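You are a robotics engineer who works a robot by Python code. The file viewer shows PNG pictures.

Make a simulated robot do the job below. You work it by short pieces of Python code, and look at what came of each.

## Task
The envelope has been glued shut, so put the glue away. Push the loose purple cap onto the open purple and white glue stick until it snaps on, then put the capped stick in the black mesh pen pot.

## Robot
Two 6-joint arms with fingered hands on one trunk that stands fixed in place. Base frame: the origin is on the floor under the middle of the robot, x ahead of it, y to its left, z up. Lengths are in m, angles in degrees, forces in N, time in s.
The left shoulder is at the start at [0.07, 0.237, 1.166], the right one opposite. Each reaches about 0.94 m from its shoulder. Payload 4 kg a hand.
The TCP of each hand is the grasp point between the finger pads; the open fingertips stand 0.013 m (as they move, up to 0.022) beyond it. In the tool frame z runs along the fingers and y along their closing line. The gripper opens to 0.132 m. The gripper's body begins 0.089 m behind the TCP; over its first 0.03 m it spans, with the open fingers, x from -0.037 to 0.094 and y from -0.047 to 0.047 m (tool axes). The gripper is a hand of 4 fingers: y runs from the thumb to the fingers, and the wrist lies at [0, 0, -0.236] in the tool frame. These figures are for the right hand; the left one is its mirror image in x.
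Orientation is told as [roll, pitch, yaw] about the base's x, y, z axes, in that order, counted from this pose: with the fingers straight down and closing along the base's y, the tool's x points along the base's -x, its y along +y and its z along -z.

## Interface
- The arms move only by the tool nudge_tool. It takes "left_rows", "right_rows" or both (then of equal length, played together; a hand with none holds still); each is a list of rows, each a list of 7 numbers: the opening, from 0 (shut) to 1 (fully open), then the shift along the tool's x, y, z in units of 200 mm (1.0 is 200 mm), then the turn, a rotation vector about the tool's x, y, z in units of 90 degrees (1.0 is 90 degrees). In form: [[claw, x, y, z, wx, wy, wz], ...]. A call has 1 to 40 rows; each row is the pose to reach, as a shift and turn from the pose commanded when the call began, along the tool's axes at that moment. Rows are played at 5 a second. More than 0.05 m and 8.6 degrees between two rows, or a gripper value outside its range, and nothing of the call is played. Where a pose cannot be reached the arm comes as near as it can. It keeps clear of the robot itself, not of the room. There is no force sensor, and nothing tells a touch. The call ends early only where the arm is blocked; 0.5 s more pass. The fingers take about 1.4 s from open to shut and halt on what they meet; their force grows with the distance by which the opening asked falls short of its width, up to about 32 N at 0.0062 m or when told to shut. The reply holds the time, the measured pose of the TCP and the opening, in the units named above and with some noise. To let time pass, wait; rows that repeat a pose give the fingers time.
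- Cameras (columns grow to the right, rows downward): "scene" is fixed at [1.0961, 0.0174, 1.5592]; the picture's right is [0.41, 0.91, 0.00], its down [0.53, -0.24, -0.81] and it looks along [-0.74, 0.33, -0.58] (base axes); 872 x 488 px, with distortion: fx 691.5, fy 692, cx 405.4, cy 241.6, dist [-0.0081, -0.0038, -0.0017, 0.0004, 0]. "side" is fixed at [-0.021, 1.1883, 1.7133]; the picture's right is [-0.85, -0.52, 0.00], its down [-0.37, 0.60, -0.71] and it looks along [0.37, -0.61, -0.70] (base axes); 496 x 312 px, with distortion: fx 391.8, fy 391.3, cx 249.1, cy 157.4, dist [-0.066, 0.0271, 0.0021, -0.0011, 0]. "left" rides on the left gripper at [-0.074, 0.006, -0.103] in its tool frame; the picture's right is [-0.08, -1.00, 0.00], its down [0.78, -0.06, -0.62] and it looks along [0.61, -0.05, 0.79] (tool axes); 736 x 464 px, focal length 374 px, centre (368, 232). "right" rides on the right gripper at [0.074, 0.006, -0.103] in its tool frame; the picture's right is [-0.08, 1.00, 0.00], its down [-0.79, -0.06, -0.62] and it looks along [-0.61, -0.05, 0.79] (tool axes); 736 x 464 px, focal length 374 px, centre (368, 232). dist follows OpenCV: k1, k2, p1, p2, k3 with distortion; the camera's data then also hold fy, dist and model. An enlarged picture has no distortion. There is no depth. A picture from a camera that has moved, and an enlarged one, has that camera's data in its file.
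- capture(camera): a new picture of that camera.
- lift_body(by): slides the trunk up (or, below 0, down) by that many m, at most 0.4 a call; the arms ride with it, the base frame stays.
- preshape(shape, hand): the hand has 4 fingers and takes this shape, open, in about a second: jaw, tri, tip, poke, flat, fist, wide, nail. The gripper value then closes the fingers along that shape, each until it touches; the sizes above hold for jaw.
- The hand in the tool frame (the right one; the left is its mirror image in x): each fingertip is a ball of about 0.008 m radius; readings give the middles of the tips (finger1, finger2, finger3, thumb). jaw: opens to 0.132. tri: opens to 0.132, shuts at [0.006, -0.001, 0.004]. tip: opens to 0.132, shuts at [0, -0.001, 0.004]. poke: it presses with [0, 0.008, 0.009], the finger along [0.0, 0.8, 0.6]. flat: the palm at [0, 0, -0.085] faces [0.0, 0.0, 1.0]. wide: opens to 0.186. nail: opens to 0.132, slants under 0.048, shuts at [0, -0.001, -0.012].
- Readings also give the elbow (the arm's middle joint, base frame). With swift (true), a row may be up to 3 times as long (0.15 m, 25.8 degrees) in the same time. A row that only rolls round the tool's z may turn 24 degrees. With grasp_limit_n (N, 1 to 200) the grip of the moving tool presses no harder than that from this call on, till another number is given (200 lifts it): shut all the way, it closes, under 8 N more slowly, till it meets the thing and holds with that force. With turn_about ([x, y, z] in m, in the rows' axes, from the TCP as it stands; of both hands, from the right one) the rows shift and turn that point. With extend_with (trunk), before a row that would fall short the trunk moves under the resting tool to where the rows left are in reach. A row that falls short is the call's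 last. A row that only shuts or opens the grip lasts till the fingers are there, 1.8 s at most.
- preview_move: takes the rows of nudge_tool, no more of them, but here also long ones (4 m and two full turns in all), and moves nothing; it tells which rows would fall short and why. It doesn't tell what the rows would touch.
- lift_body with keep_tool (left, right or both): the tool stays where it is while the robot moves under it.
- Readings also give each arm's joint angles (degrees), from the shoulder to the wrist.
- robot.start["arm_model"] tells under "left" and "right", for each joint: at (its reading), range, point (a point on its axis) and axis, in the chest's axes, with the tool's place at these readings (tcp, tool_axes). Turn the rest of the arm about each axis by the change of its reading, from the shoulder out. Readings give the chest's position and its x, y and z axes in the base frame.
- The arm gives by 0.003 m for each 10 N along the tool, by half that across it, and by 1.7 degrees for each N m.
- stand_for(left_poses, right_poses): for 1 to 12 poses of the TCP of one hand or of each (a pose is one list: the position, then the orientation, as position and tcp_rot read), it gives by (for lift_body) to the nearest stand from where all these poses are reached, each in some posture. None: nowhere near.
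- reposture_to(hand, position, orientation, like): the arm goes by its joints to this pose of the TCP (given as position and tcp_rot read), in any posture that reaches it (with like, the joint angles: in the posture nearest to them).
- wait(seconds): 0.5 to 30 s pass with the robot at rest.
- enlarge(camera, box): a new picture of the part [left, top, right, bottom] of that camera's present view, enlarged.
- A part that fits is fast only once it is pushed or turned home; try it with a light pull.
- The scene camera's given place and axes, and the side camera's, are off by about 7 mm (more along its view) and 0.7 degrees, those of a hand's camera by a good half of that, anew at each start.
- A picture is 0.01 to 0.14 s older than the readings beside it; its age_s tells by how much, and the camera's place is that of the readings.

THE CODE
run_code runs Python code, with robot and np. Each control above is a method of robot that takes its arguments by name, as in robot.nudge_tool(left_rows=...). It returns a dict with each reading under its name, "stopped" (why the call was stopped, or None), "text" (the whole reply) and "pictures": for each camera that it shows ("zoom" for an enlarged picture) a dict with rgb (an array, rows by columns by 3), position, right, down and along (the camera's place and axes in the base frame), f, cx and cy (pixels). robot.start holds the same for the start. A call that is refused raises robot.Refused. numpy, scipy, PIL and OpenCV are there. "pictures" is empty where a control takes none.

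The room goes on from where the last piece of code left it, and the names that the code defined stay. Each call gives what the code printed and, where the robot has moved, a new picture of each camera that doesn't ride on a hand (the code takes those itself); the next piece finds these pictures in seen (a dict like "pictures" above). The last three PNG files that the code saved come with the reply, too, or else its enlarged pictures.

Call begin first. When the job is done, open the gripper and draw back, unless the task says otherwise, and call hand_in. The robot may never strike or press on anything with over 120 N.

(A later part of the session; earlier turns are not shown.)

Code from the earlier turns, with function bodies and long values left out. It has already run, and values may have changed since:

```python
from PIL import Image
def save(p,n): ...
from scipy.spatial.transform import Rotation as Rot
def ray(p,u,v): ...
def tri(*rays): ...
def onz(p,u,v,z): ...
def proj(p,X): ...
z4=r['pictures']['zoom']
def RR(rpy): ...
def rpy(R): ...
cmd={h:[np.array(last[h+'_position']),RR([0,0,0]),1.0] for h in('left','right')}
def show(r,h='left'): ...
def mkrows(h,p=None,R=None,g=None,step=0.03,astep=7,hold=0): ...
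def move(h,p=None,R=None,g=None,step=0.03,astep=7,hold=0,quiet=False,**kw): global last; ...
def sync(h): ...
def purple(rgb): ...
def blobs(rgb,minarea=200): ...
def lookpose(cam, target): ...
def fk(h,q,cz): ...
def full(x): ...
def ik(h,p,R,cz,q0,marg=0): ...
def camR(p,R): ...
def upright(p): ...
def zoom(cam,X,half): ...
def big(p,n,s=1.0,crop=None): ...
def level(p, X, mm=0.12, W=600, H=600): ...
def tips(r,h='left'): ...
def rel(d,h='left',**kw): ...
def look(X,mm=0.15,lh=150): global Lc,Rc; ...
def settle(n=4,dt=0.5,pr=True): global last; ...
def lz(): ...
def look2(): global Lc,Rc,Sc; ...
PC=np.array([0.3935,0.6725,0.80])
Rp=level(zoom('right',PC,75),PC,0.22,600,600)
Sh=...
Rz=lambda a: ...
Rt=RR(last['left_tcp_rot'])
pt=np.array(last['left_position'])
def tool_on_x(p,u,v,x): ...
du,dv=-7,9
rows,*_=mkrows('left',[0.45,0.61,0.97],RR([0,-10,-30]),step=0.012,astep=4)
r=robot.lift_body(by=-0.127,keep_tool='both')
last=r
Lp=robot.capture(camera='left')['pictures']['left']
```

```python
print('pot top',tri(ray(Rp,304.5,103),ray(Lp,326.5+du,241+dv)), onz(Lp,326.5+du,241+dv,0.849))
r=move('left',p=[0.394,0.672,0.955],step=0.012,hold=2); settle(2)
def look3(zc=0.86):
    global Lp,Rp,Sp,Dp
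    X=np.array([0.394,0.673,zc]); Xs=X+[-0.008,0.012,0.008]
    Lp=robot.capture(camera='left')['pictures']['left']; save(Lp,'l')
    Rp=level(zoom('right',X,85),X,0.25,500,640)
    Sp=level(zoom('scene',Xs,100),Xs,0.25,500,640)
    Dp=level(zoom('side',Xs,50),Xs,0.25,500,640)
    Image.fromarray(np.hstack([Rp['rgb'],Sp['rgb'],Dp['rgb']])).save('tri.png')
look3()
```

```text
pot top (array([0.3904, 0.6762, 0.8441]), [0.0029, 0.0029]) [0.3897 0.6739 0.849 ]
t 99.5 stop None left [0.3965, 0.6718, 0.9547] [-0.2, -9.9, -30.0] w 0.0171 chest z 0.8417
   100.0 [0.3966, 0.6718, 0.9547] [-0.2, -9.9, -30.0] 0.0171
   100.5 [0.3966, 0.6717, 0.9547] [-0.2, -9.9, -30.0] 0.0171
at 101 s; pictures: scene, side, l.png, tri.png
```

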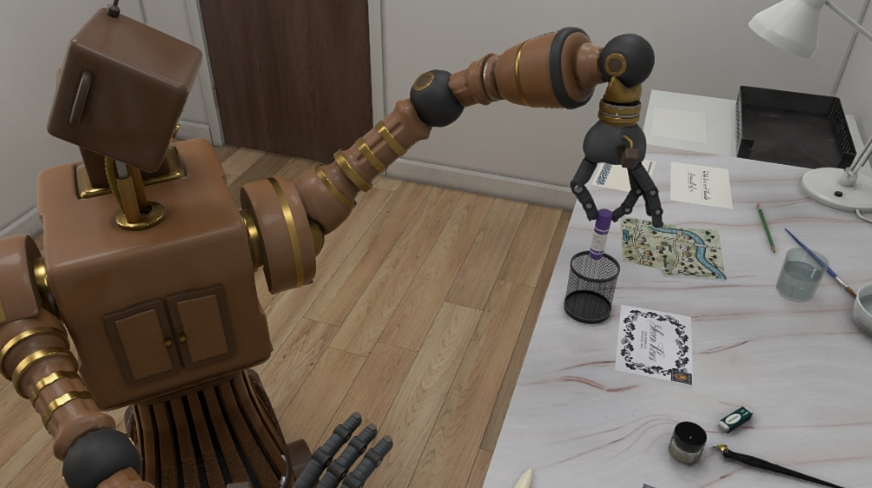

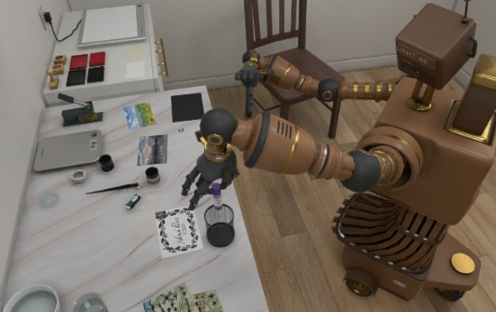

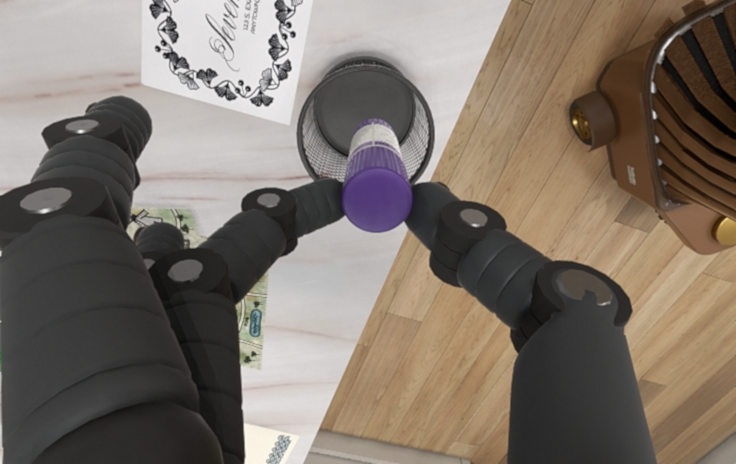

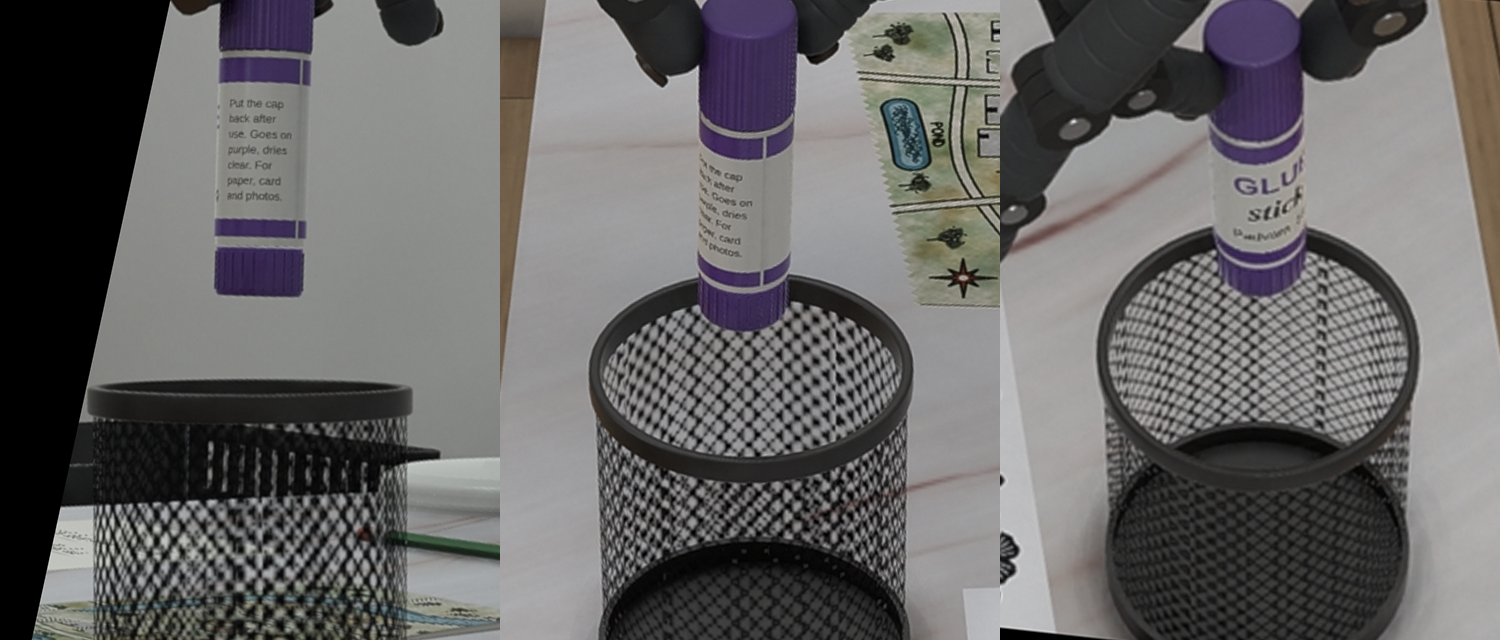

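```python
r=rel([-0.0037,0.0025,0],hold=1)
rows,*_=mkrows('left',cmd['left'][0]+[0,0,-0.115],step=0.01); print(robot.preview_move(left_rows=rows)['text'])
r=rel([0,0,-0.093],step=0.008,hold=2); settle(2); print(last['left_joint angles'])
look3(0.83)
```

```text
t 101.0 stop None left [0.3938, 0.6733, 0.9546] [-0.2, -10.0, -30.0] w 0.0171 chest z 0.8417
every row is in reach
left fingertips at the last pose, as now bent (base frame): [[0.45, 0.728, 0.84], [0.401, 0.688, 0.836], [0.412, 0.752, 0.832], [0.383, 0.657, 0.836]]
t 103.9 stop None left [0.3906, 0.6723, 0.862] [-0.2, -9.9, -30.0] w 0.0171 chest z 0.8417
   104.4 [0.3907, 0.6724, 0.8618] [-0.2, -9.9, -30.0] 0.0171
   104.9 [0.3907, 0.6724, 0.8618] [-0.2, -9.9, -30.0] 0.0171
[18.1, 108.5, 0.0, 74.1, -69.7, 105.6, -133.9]
at 105 s; pictures: scene, side, l.png, tri.png
```

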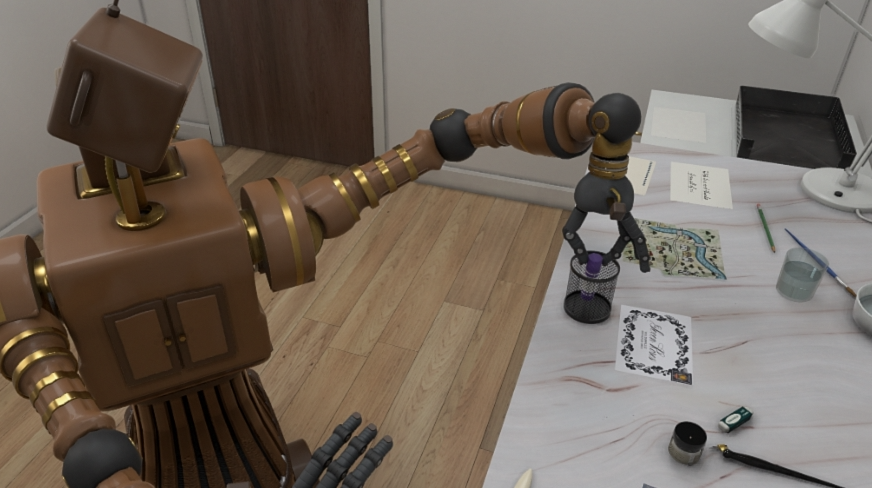

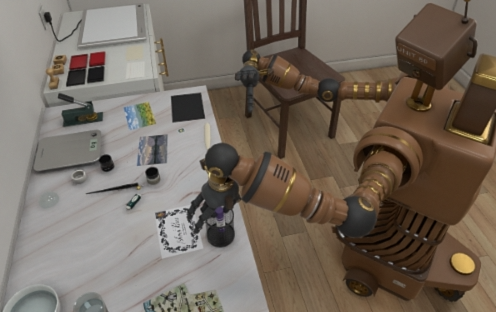

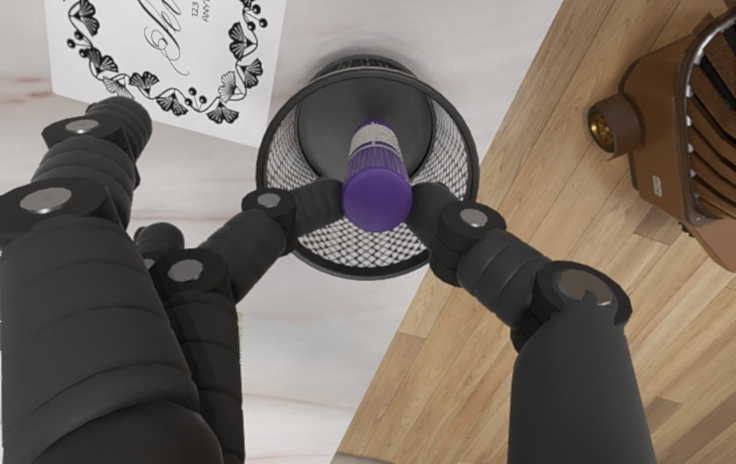

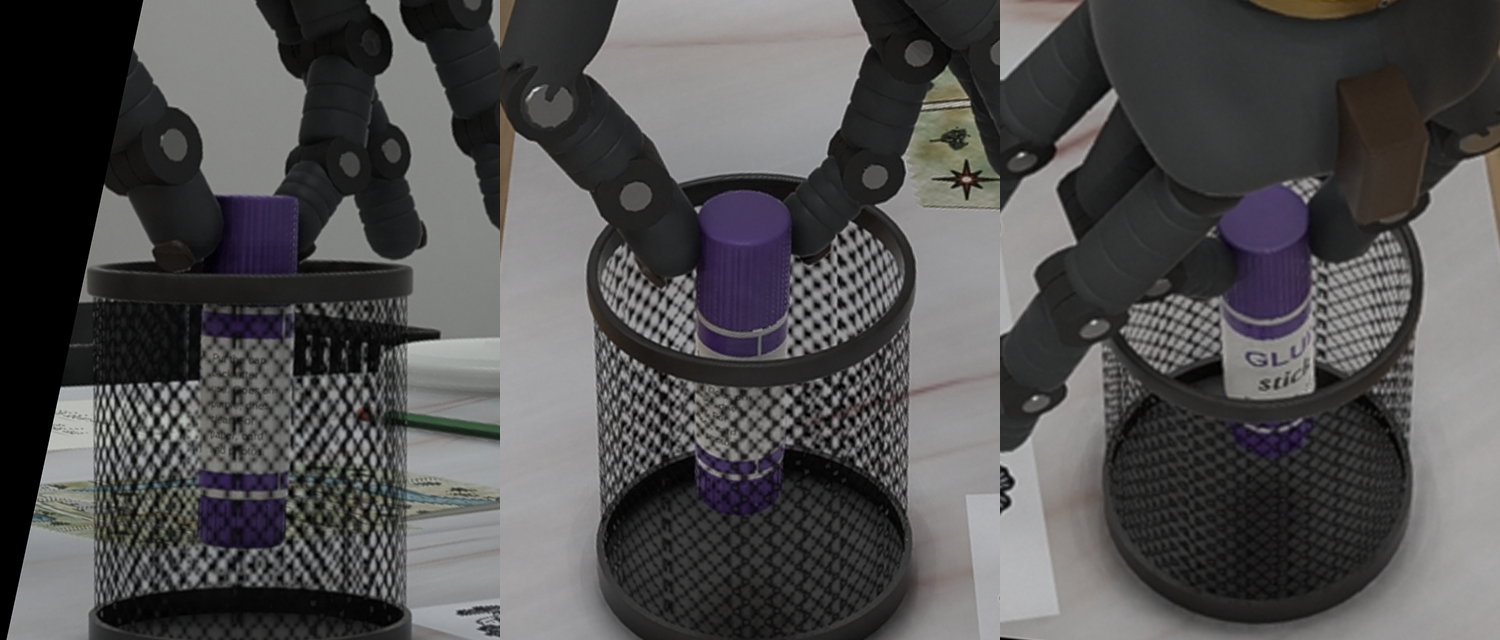

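```python
r=rel([0.0005,0,-0.016],step=0.003,hold=2); settle(1)
r=move('left',g=0.0,hold=3,grasp_limit_n=4); settle(1)
look3(0.815)
```

```text
t 106.6 stop None left [0.3931, 0.6734, 0.8464] [-0.2, -9.9, -30.0] w 0.0171 chest z 0.8417
   107.1 [0.393, 0.6735, 0.8464] [-0.2, -9.9, -30.0] 0.0171
t 108.2 stop None left [0.393, 0.6735, 0.8464] [-0.2, -9.9, -30.0] w 0.0183 chest z 0.8417
   108.7 [0.3931, 0.6735, 0.8464] [-0.2, -9.9, -30.0] 0.0183
at 109 s; pictures: scene, side, l.png, tri.png
```

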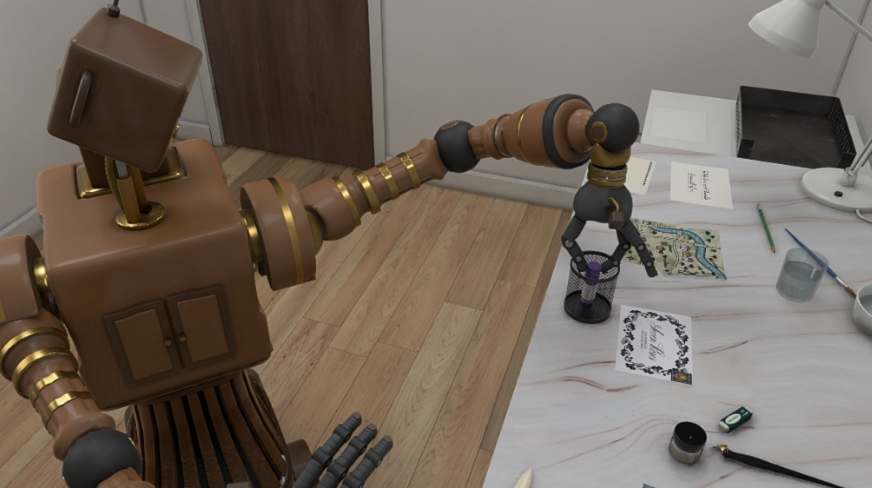

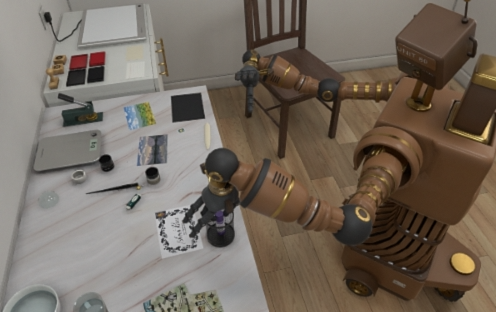

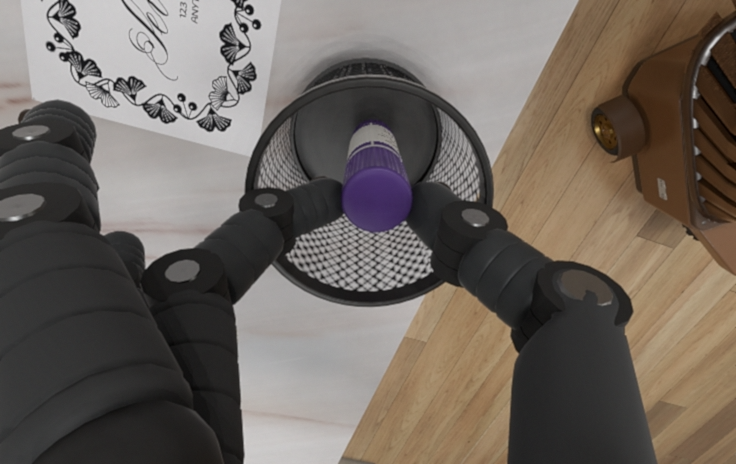

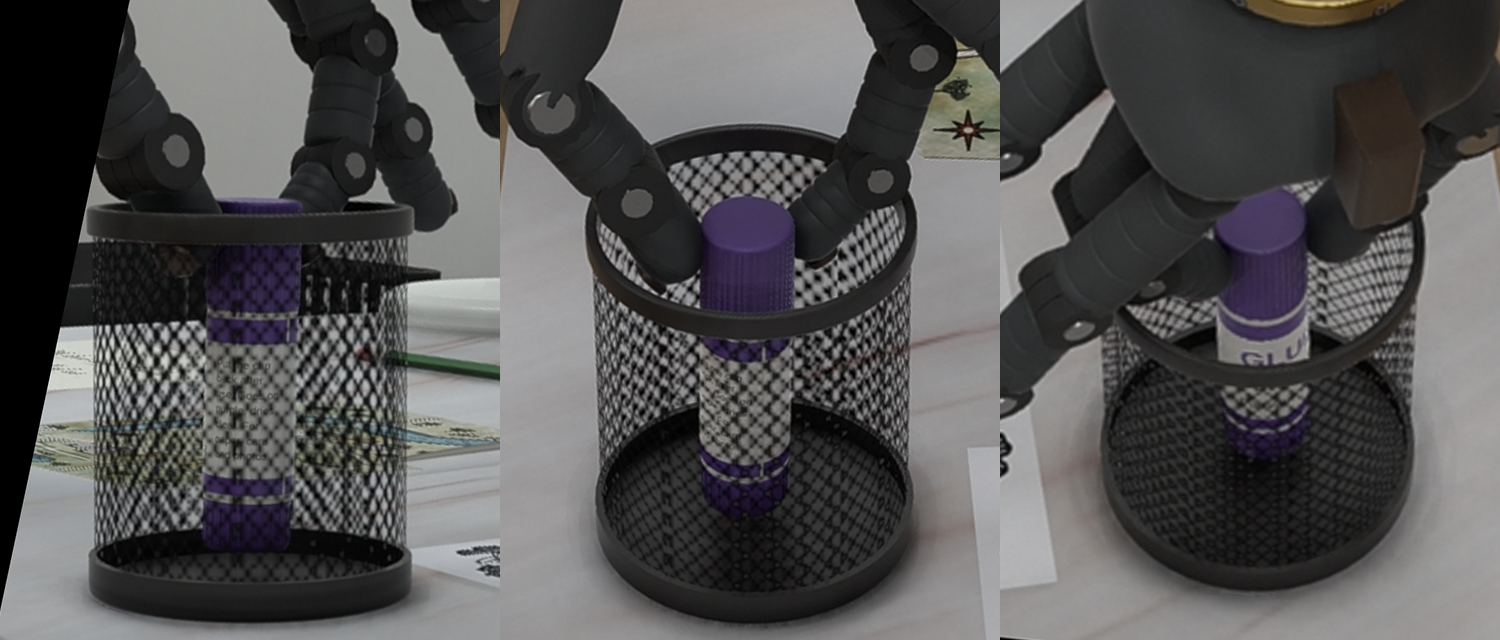

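```python
r=rel([0,0,-0.002],step=0.001,hold=1)
r=move('left',g=0.0,hold=3,grasp_limit_n=1.5); settle(1)
r=move('left',g=0.19,hold=4); settle(2); print(last['left_fingertips'])
look3(0.815)
```

```text
t 109.4 stop None left [0.3916, 0.6723, 0.8461] [-0.1, -9.9, -30.0] w 0.0184 chest z 0.8417
t 110.6 stop None left [0.3915, 0.6724, 0.8461] [-0.1, -9.9, -30.0] w 0.0193 chest z 0.8417
   111.1 [0.3915, 0.6724, 0.846] [-0.1, -9.9, -30.0] 0.0192
t 113.2 stop None left [0.3921, 0.6732, 0.8459] [0.0, -9.9, -30.0] w 0.0252 chest z 0.8417
   113.7 [0.3922, 0.6734, 0.8459] [0.0, -9.9, -30.0] 0.0254
   114.2 [0.3919, 0.673, 0.8462] [-0.1, -9.9, -30.0] 0.024
[[-0.0232, 0.097, -0.0079], [0.0, 0.019, 0.0051], [0.0223, 0.0968, -0.0088], [-0.0005, -0.0223, 0.0041]]
at 114 s; pictures: scene, side, l.png, tri.png
```

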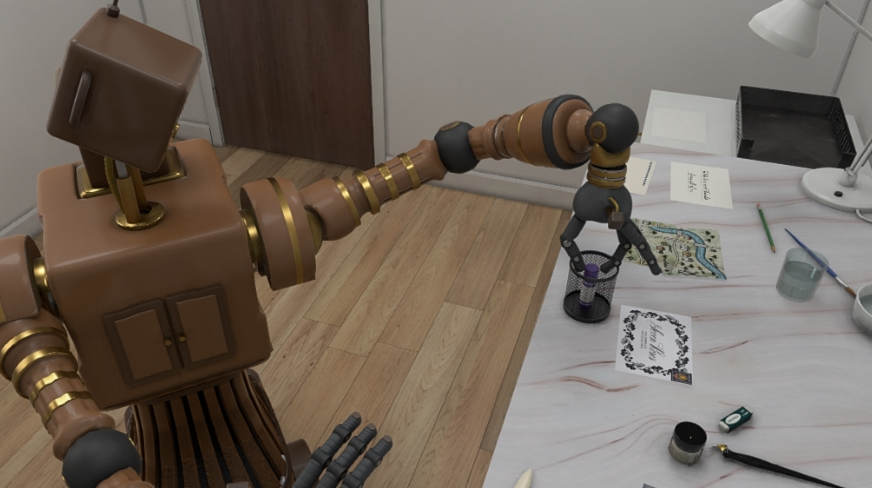

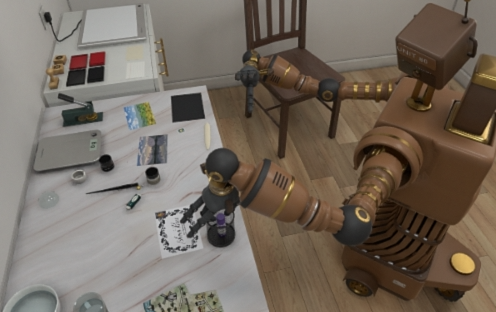

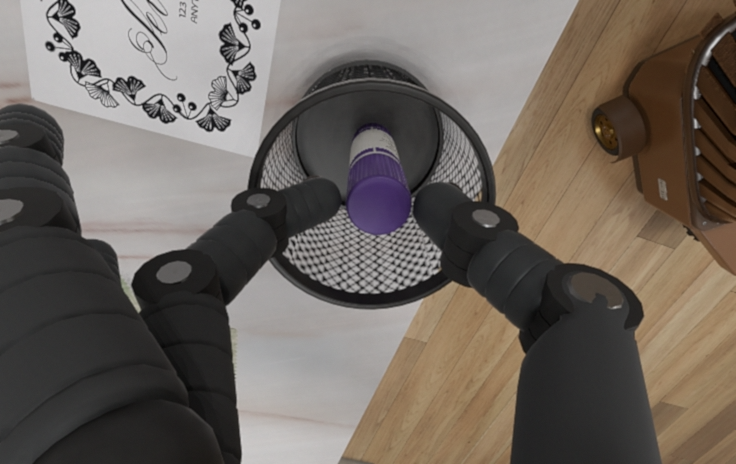

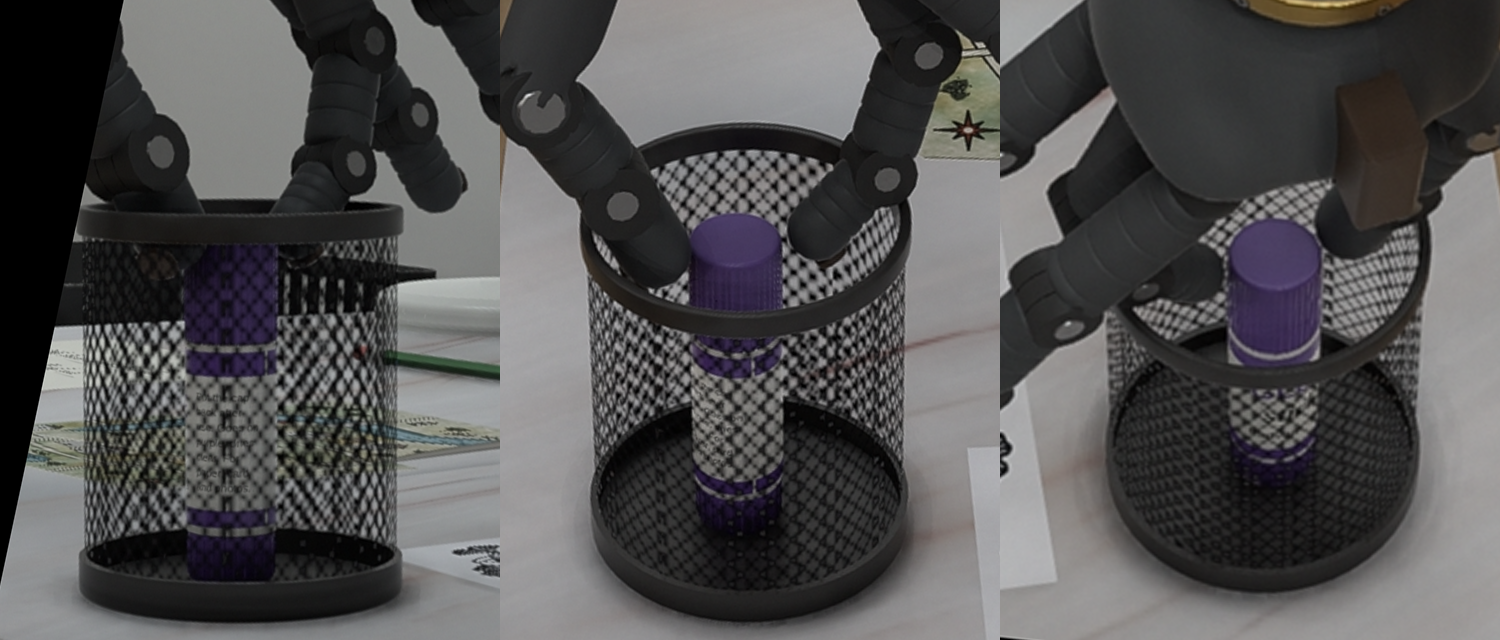

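```python
r=rel([0,0,0.03],step=0.004,hold=1)
r=rel([0,0,0.075],step=0.015,hold=1)
r=move('left',g=1.0,hold=1,grasp_limit_n=200)
rows,*_=mkrows('left',[0.40,0.56,0.99],step=0.02); print(robot.preview_move(left_rows=rows)['text'])
Lp=zoom('left',[0.392,0.673,0.82],110); save(Lp,'l')
```

```text
t 116.2 stop None left [0.392, 0.6724, 0.8745] [-0.2, -9.9, -30.0] w 0.0262 chest z 0.8417
t 117.6 stop None left [0.3913, 0.6737, 0.9497] [-0.2, -9.9, -30.0] w 0.0262 chest z 0.8417
t 119.2 stop None left [0.3914, 0.6735, 0.9497] [-0.2, -9.9, -30.0] w 0.1317 chest z 0.8417
every row is in reach
left fingertips at the last pose, as now bent (base frame): [[0.47, 0.637, 1.006], [0.439, 0.623, 0.986], [0.431, 0.66, 0.998], [0.365, 0.494, 0.987]]
at 119 s; pictures: scene, side, l.png
```

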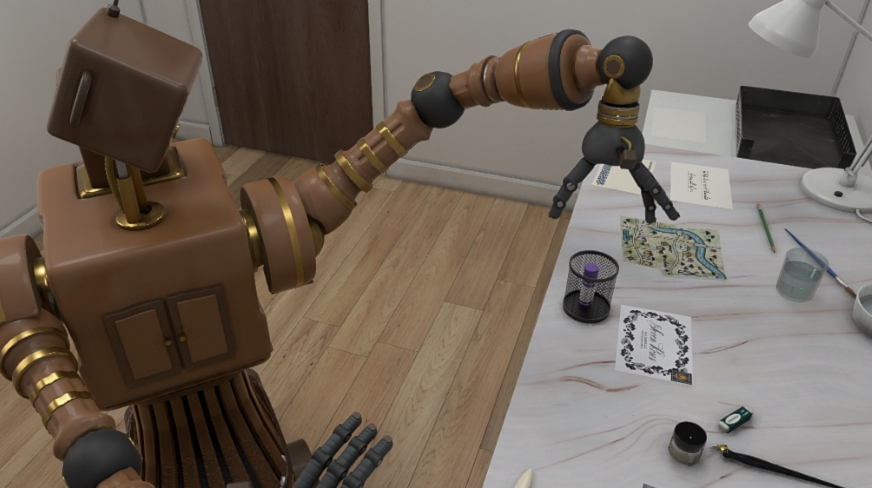

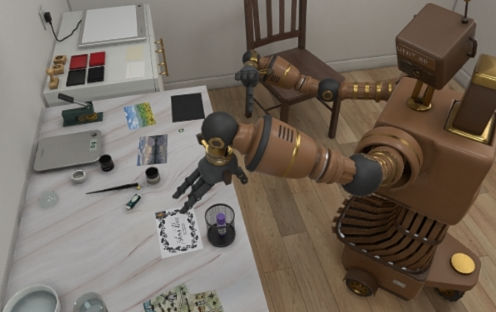

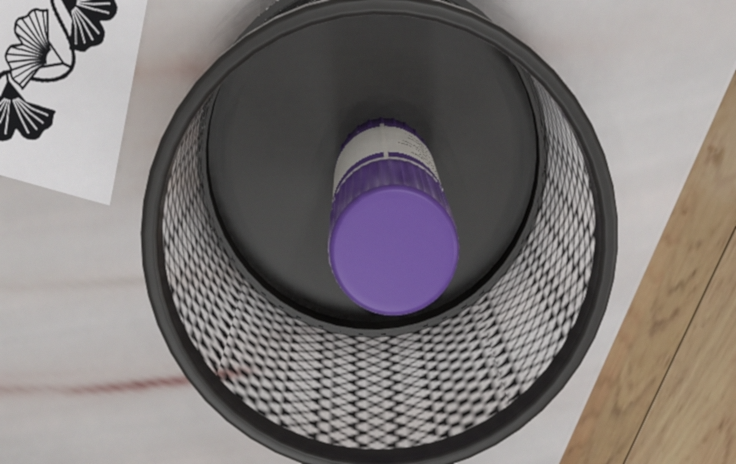

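```python
r=move('left',p=[0.40,0.56,0.99],step=0.02,hold=1)
last=robot.wait(seconds=2)
X=np.array([0.392,0.673,0.80])
Rp=level(zoom('right',X,62),X,0.18,600,660); save(Rp,'rp')
r=robot.lift_body(by=0.12); last=r; show(r); show(r,'right')
save(robot.enlarge(camera='scene',box=[545,235,645,335])['pictures']['zoom'],'sc')
```

```text
t 121.2 stop None left [0.4022, 0.5594, 0.9892] [-0.2, -9.9, -30.0] w 0.1318 chest z 0.8417
t 125.2 stop None left [0.4026, 0.5582, 1.1083] [-0.2, -9.9, -30.0] w 0.1318 chest z 0.956
t 125.2 stop None right [0.6175, 0.1694, 0.9787] [88.4, 8.1, 27.6] w 0.1319 chest z 0.956
at 125 s; pictures: scene, side, rp.png, sc.png
```

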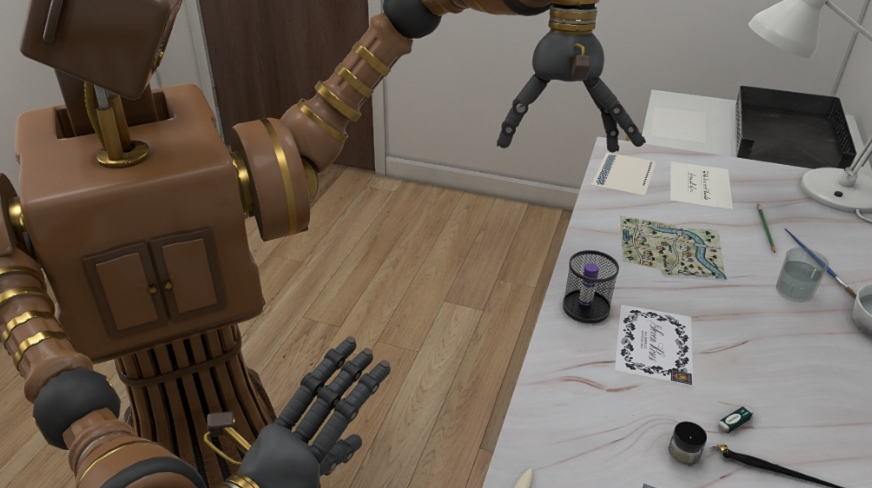

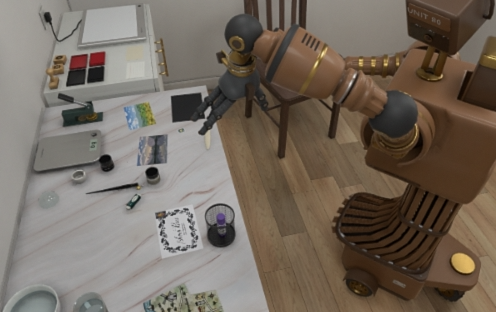

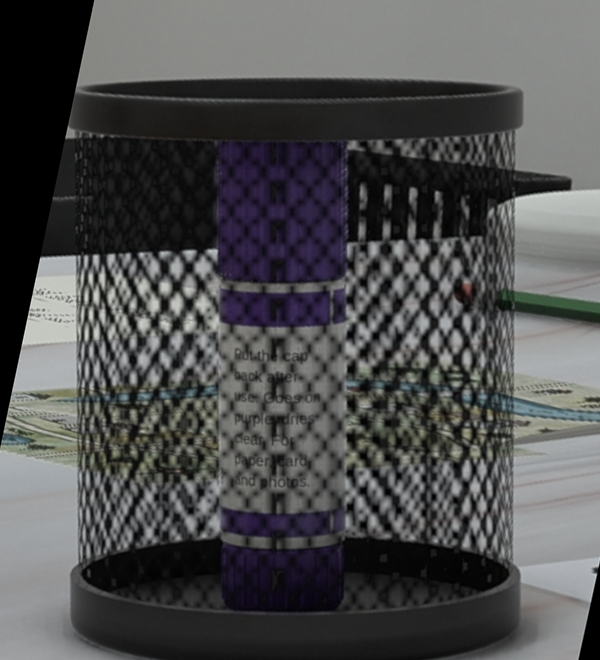

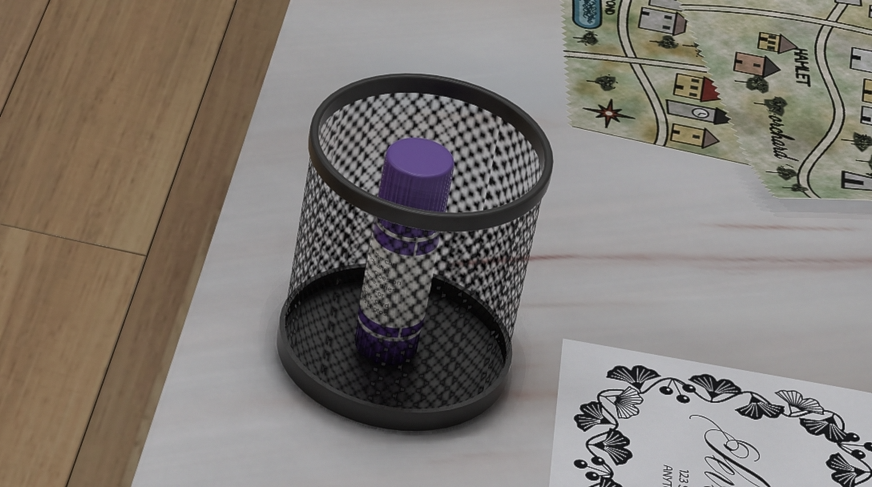

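Request:
hand_in()

```text
Handed in.
```

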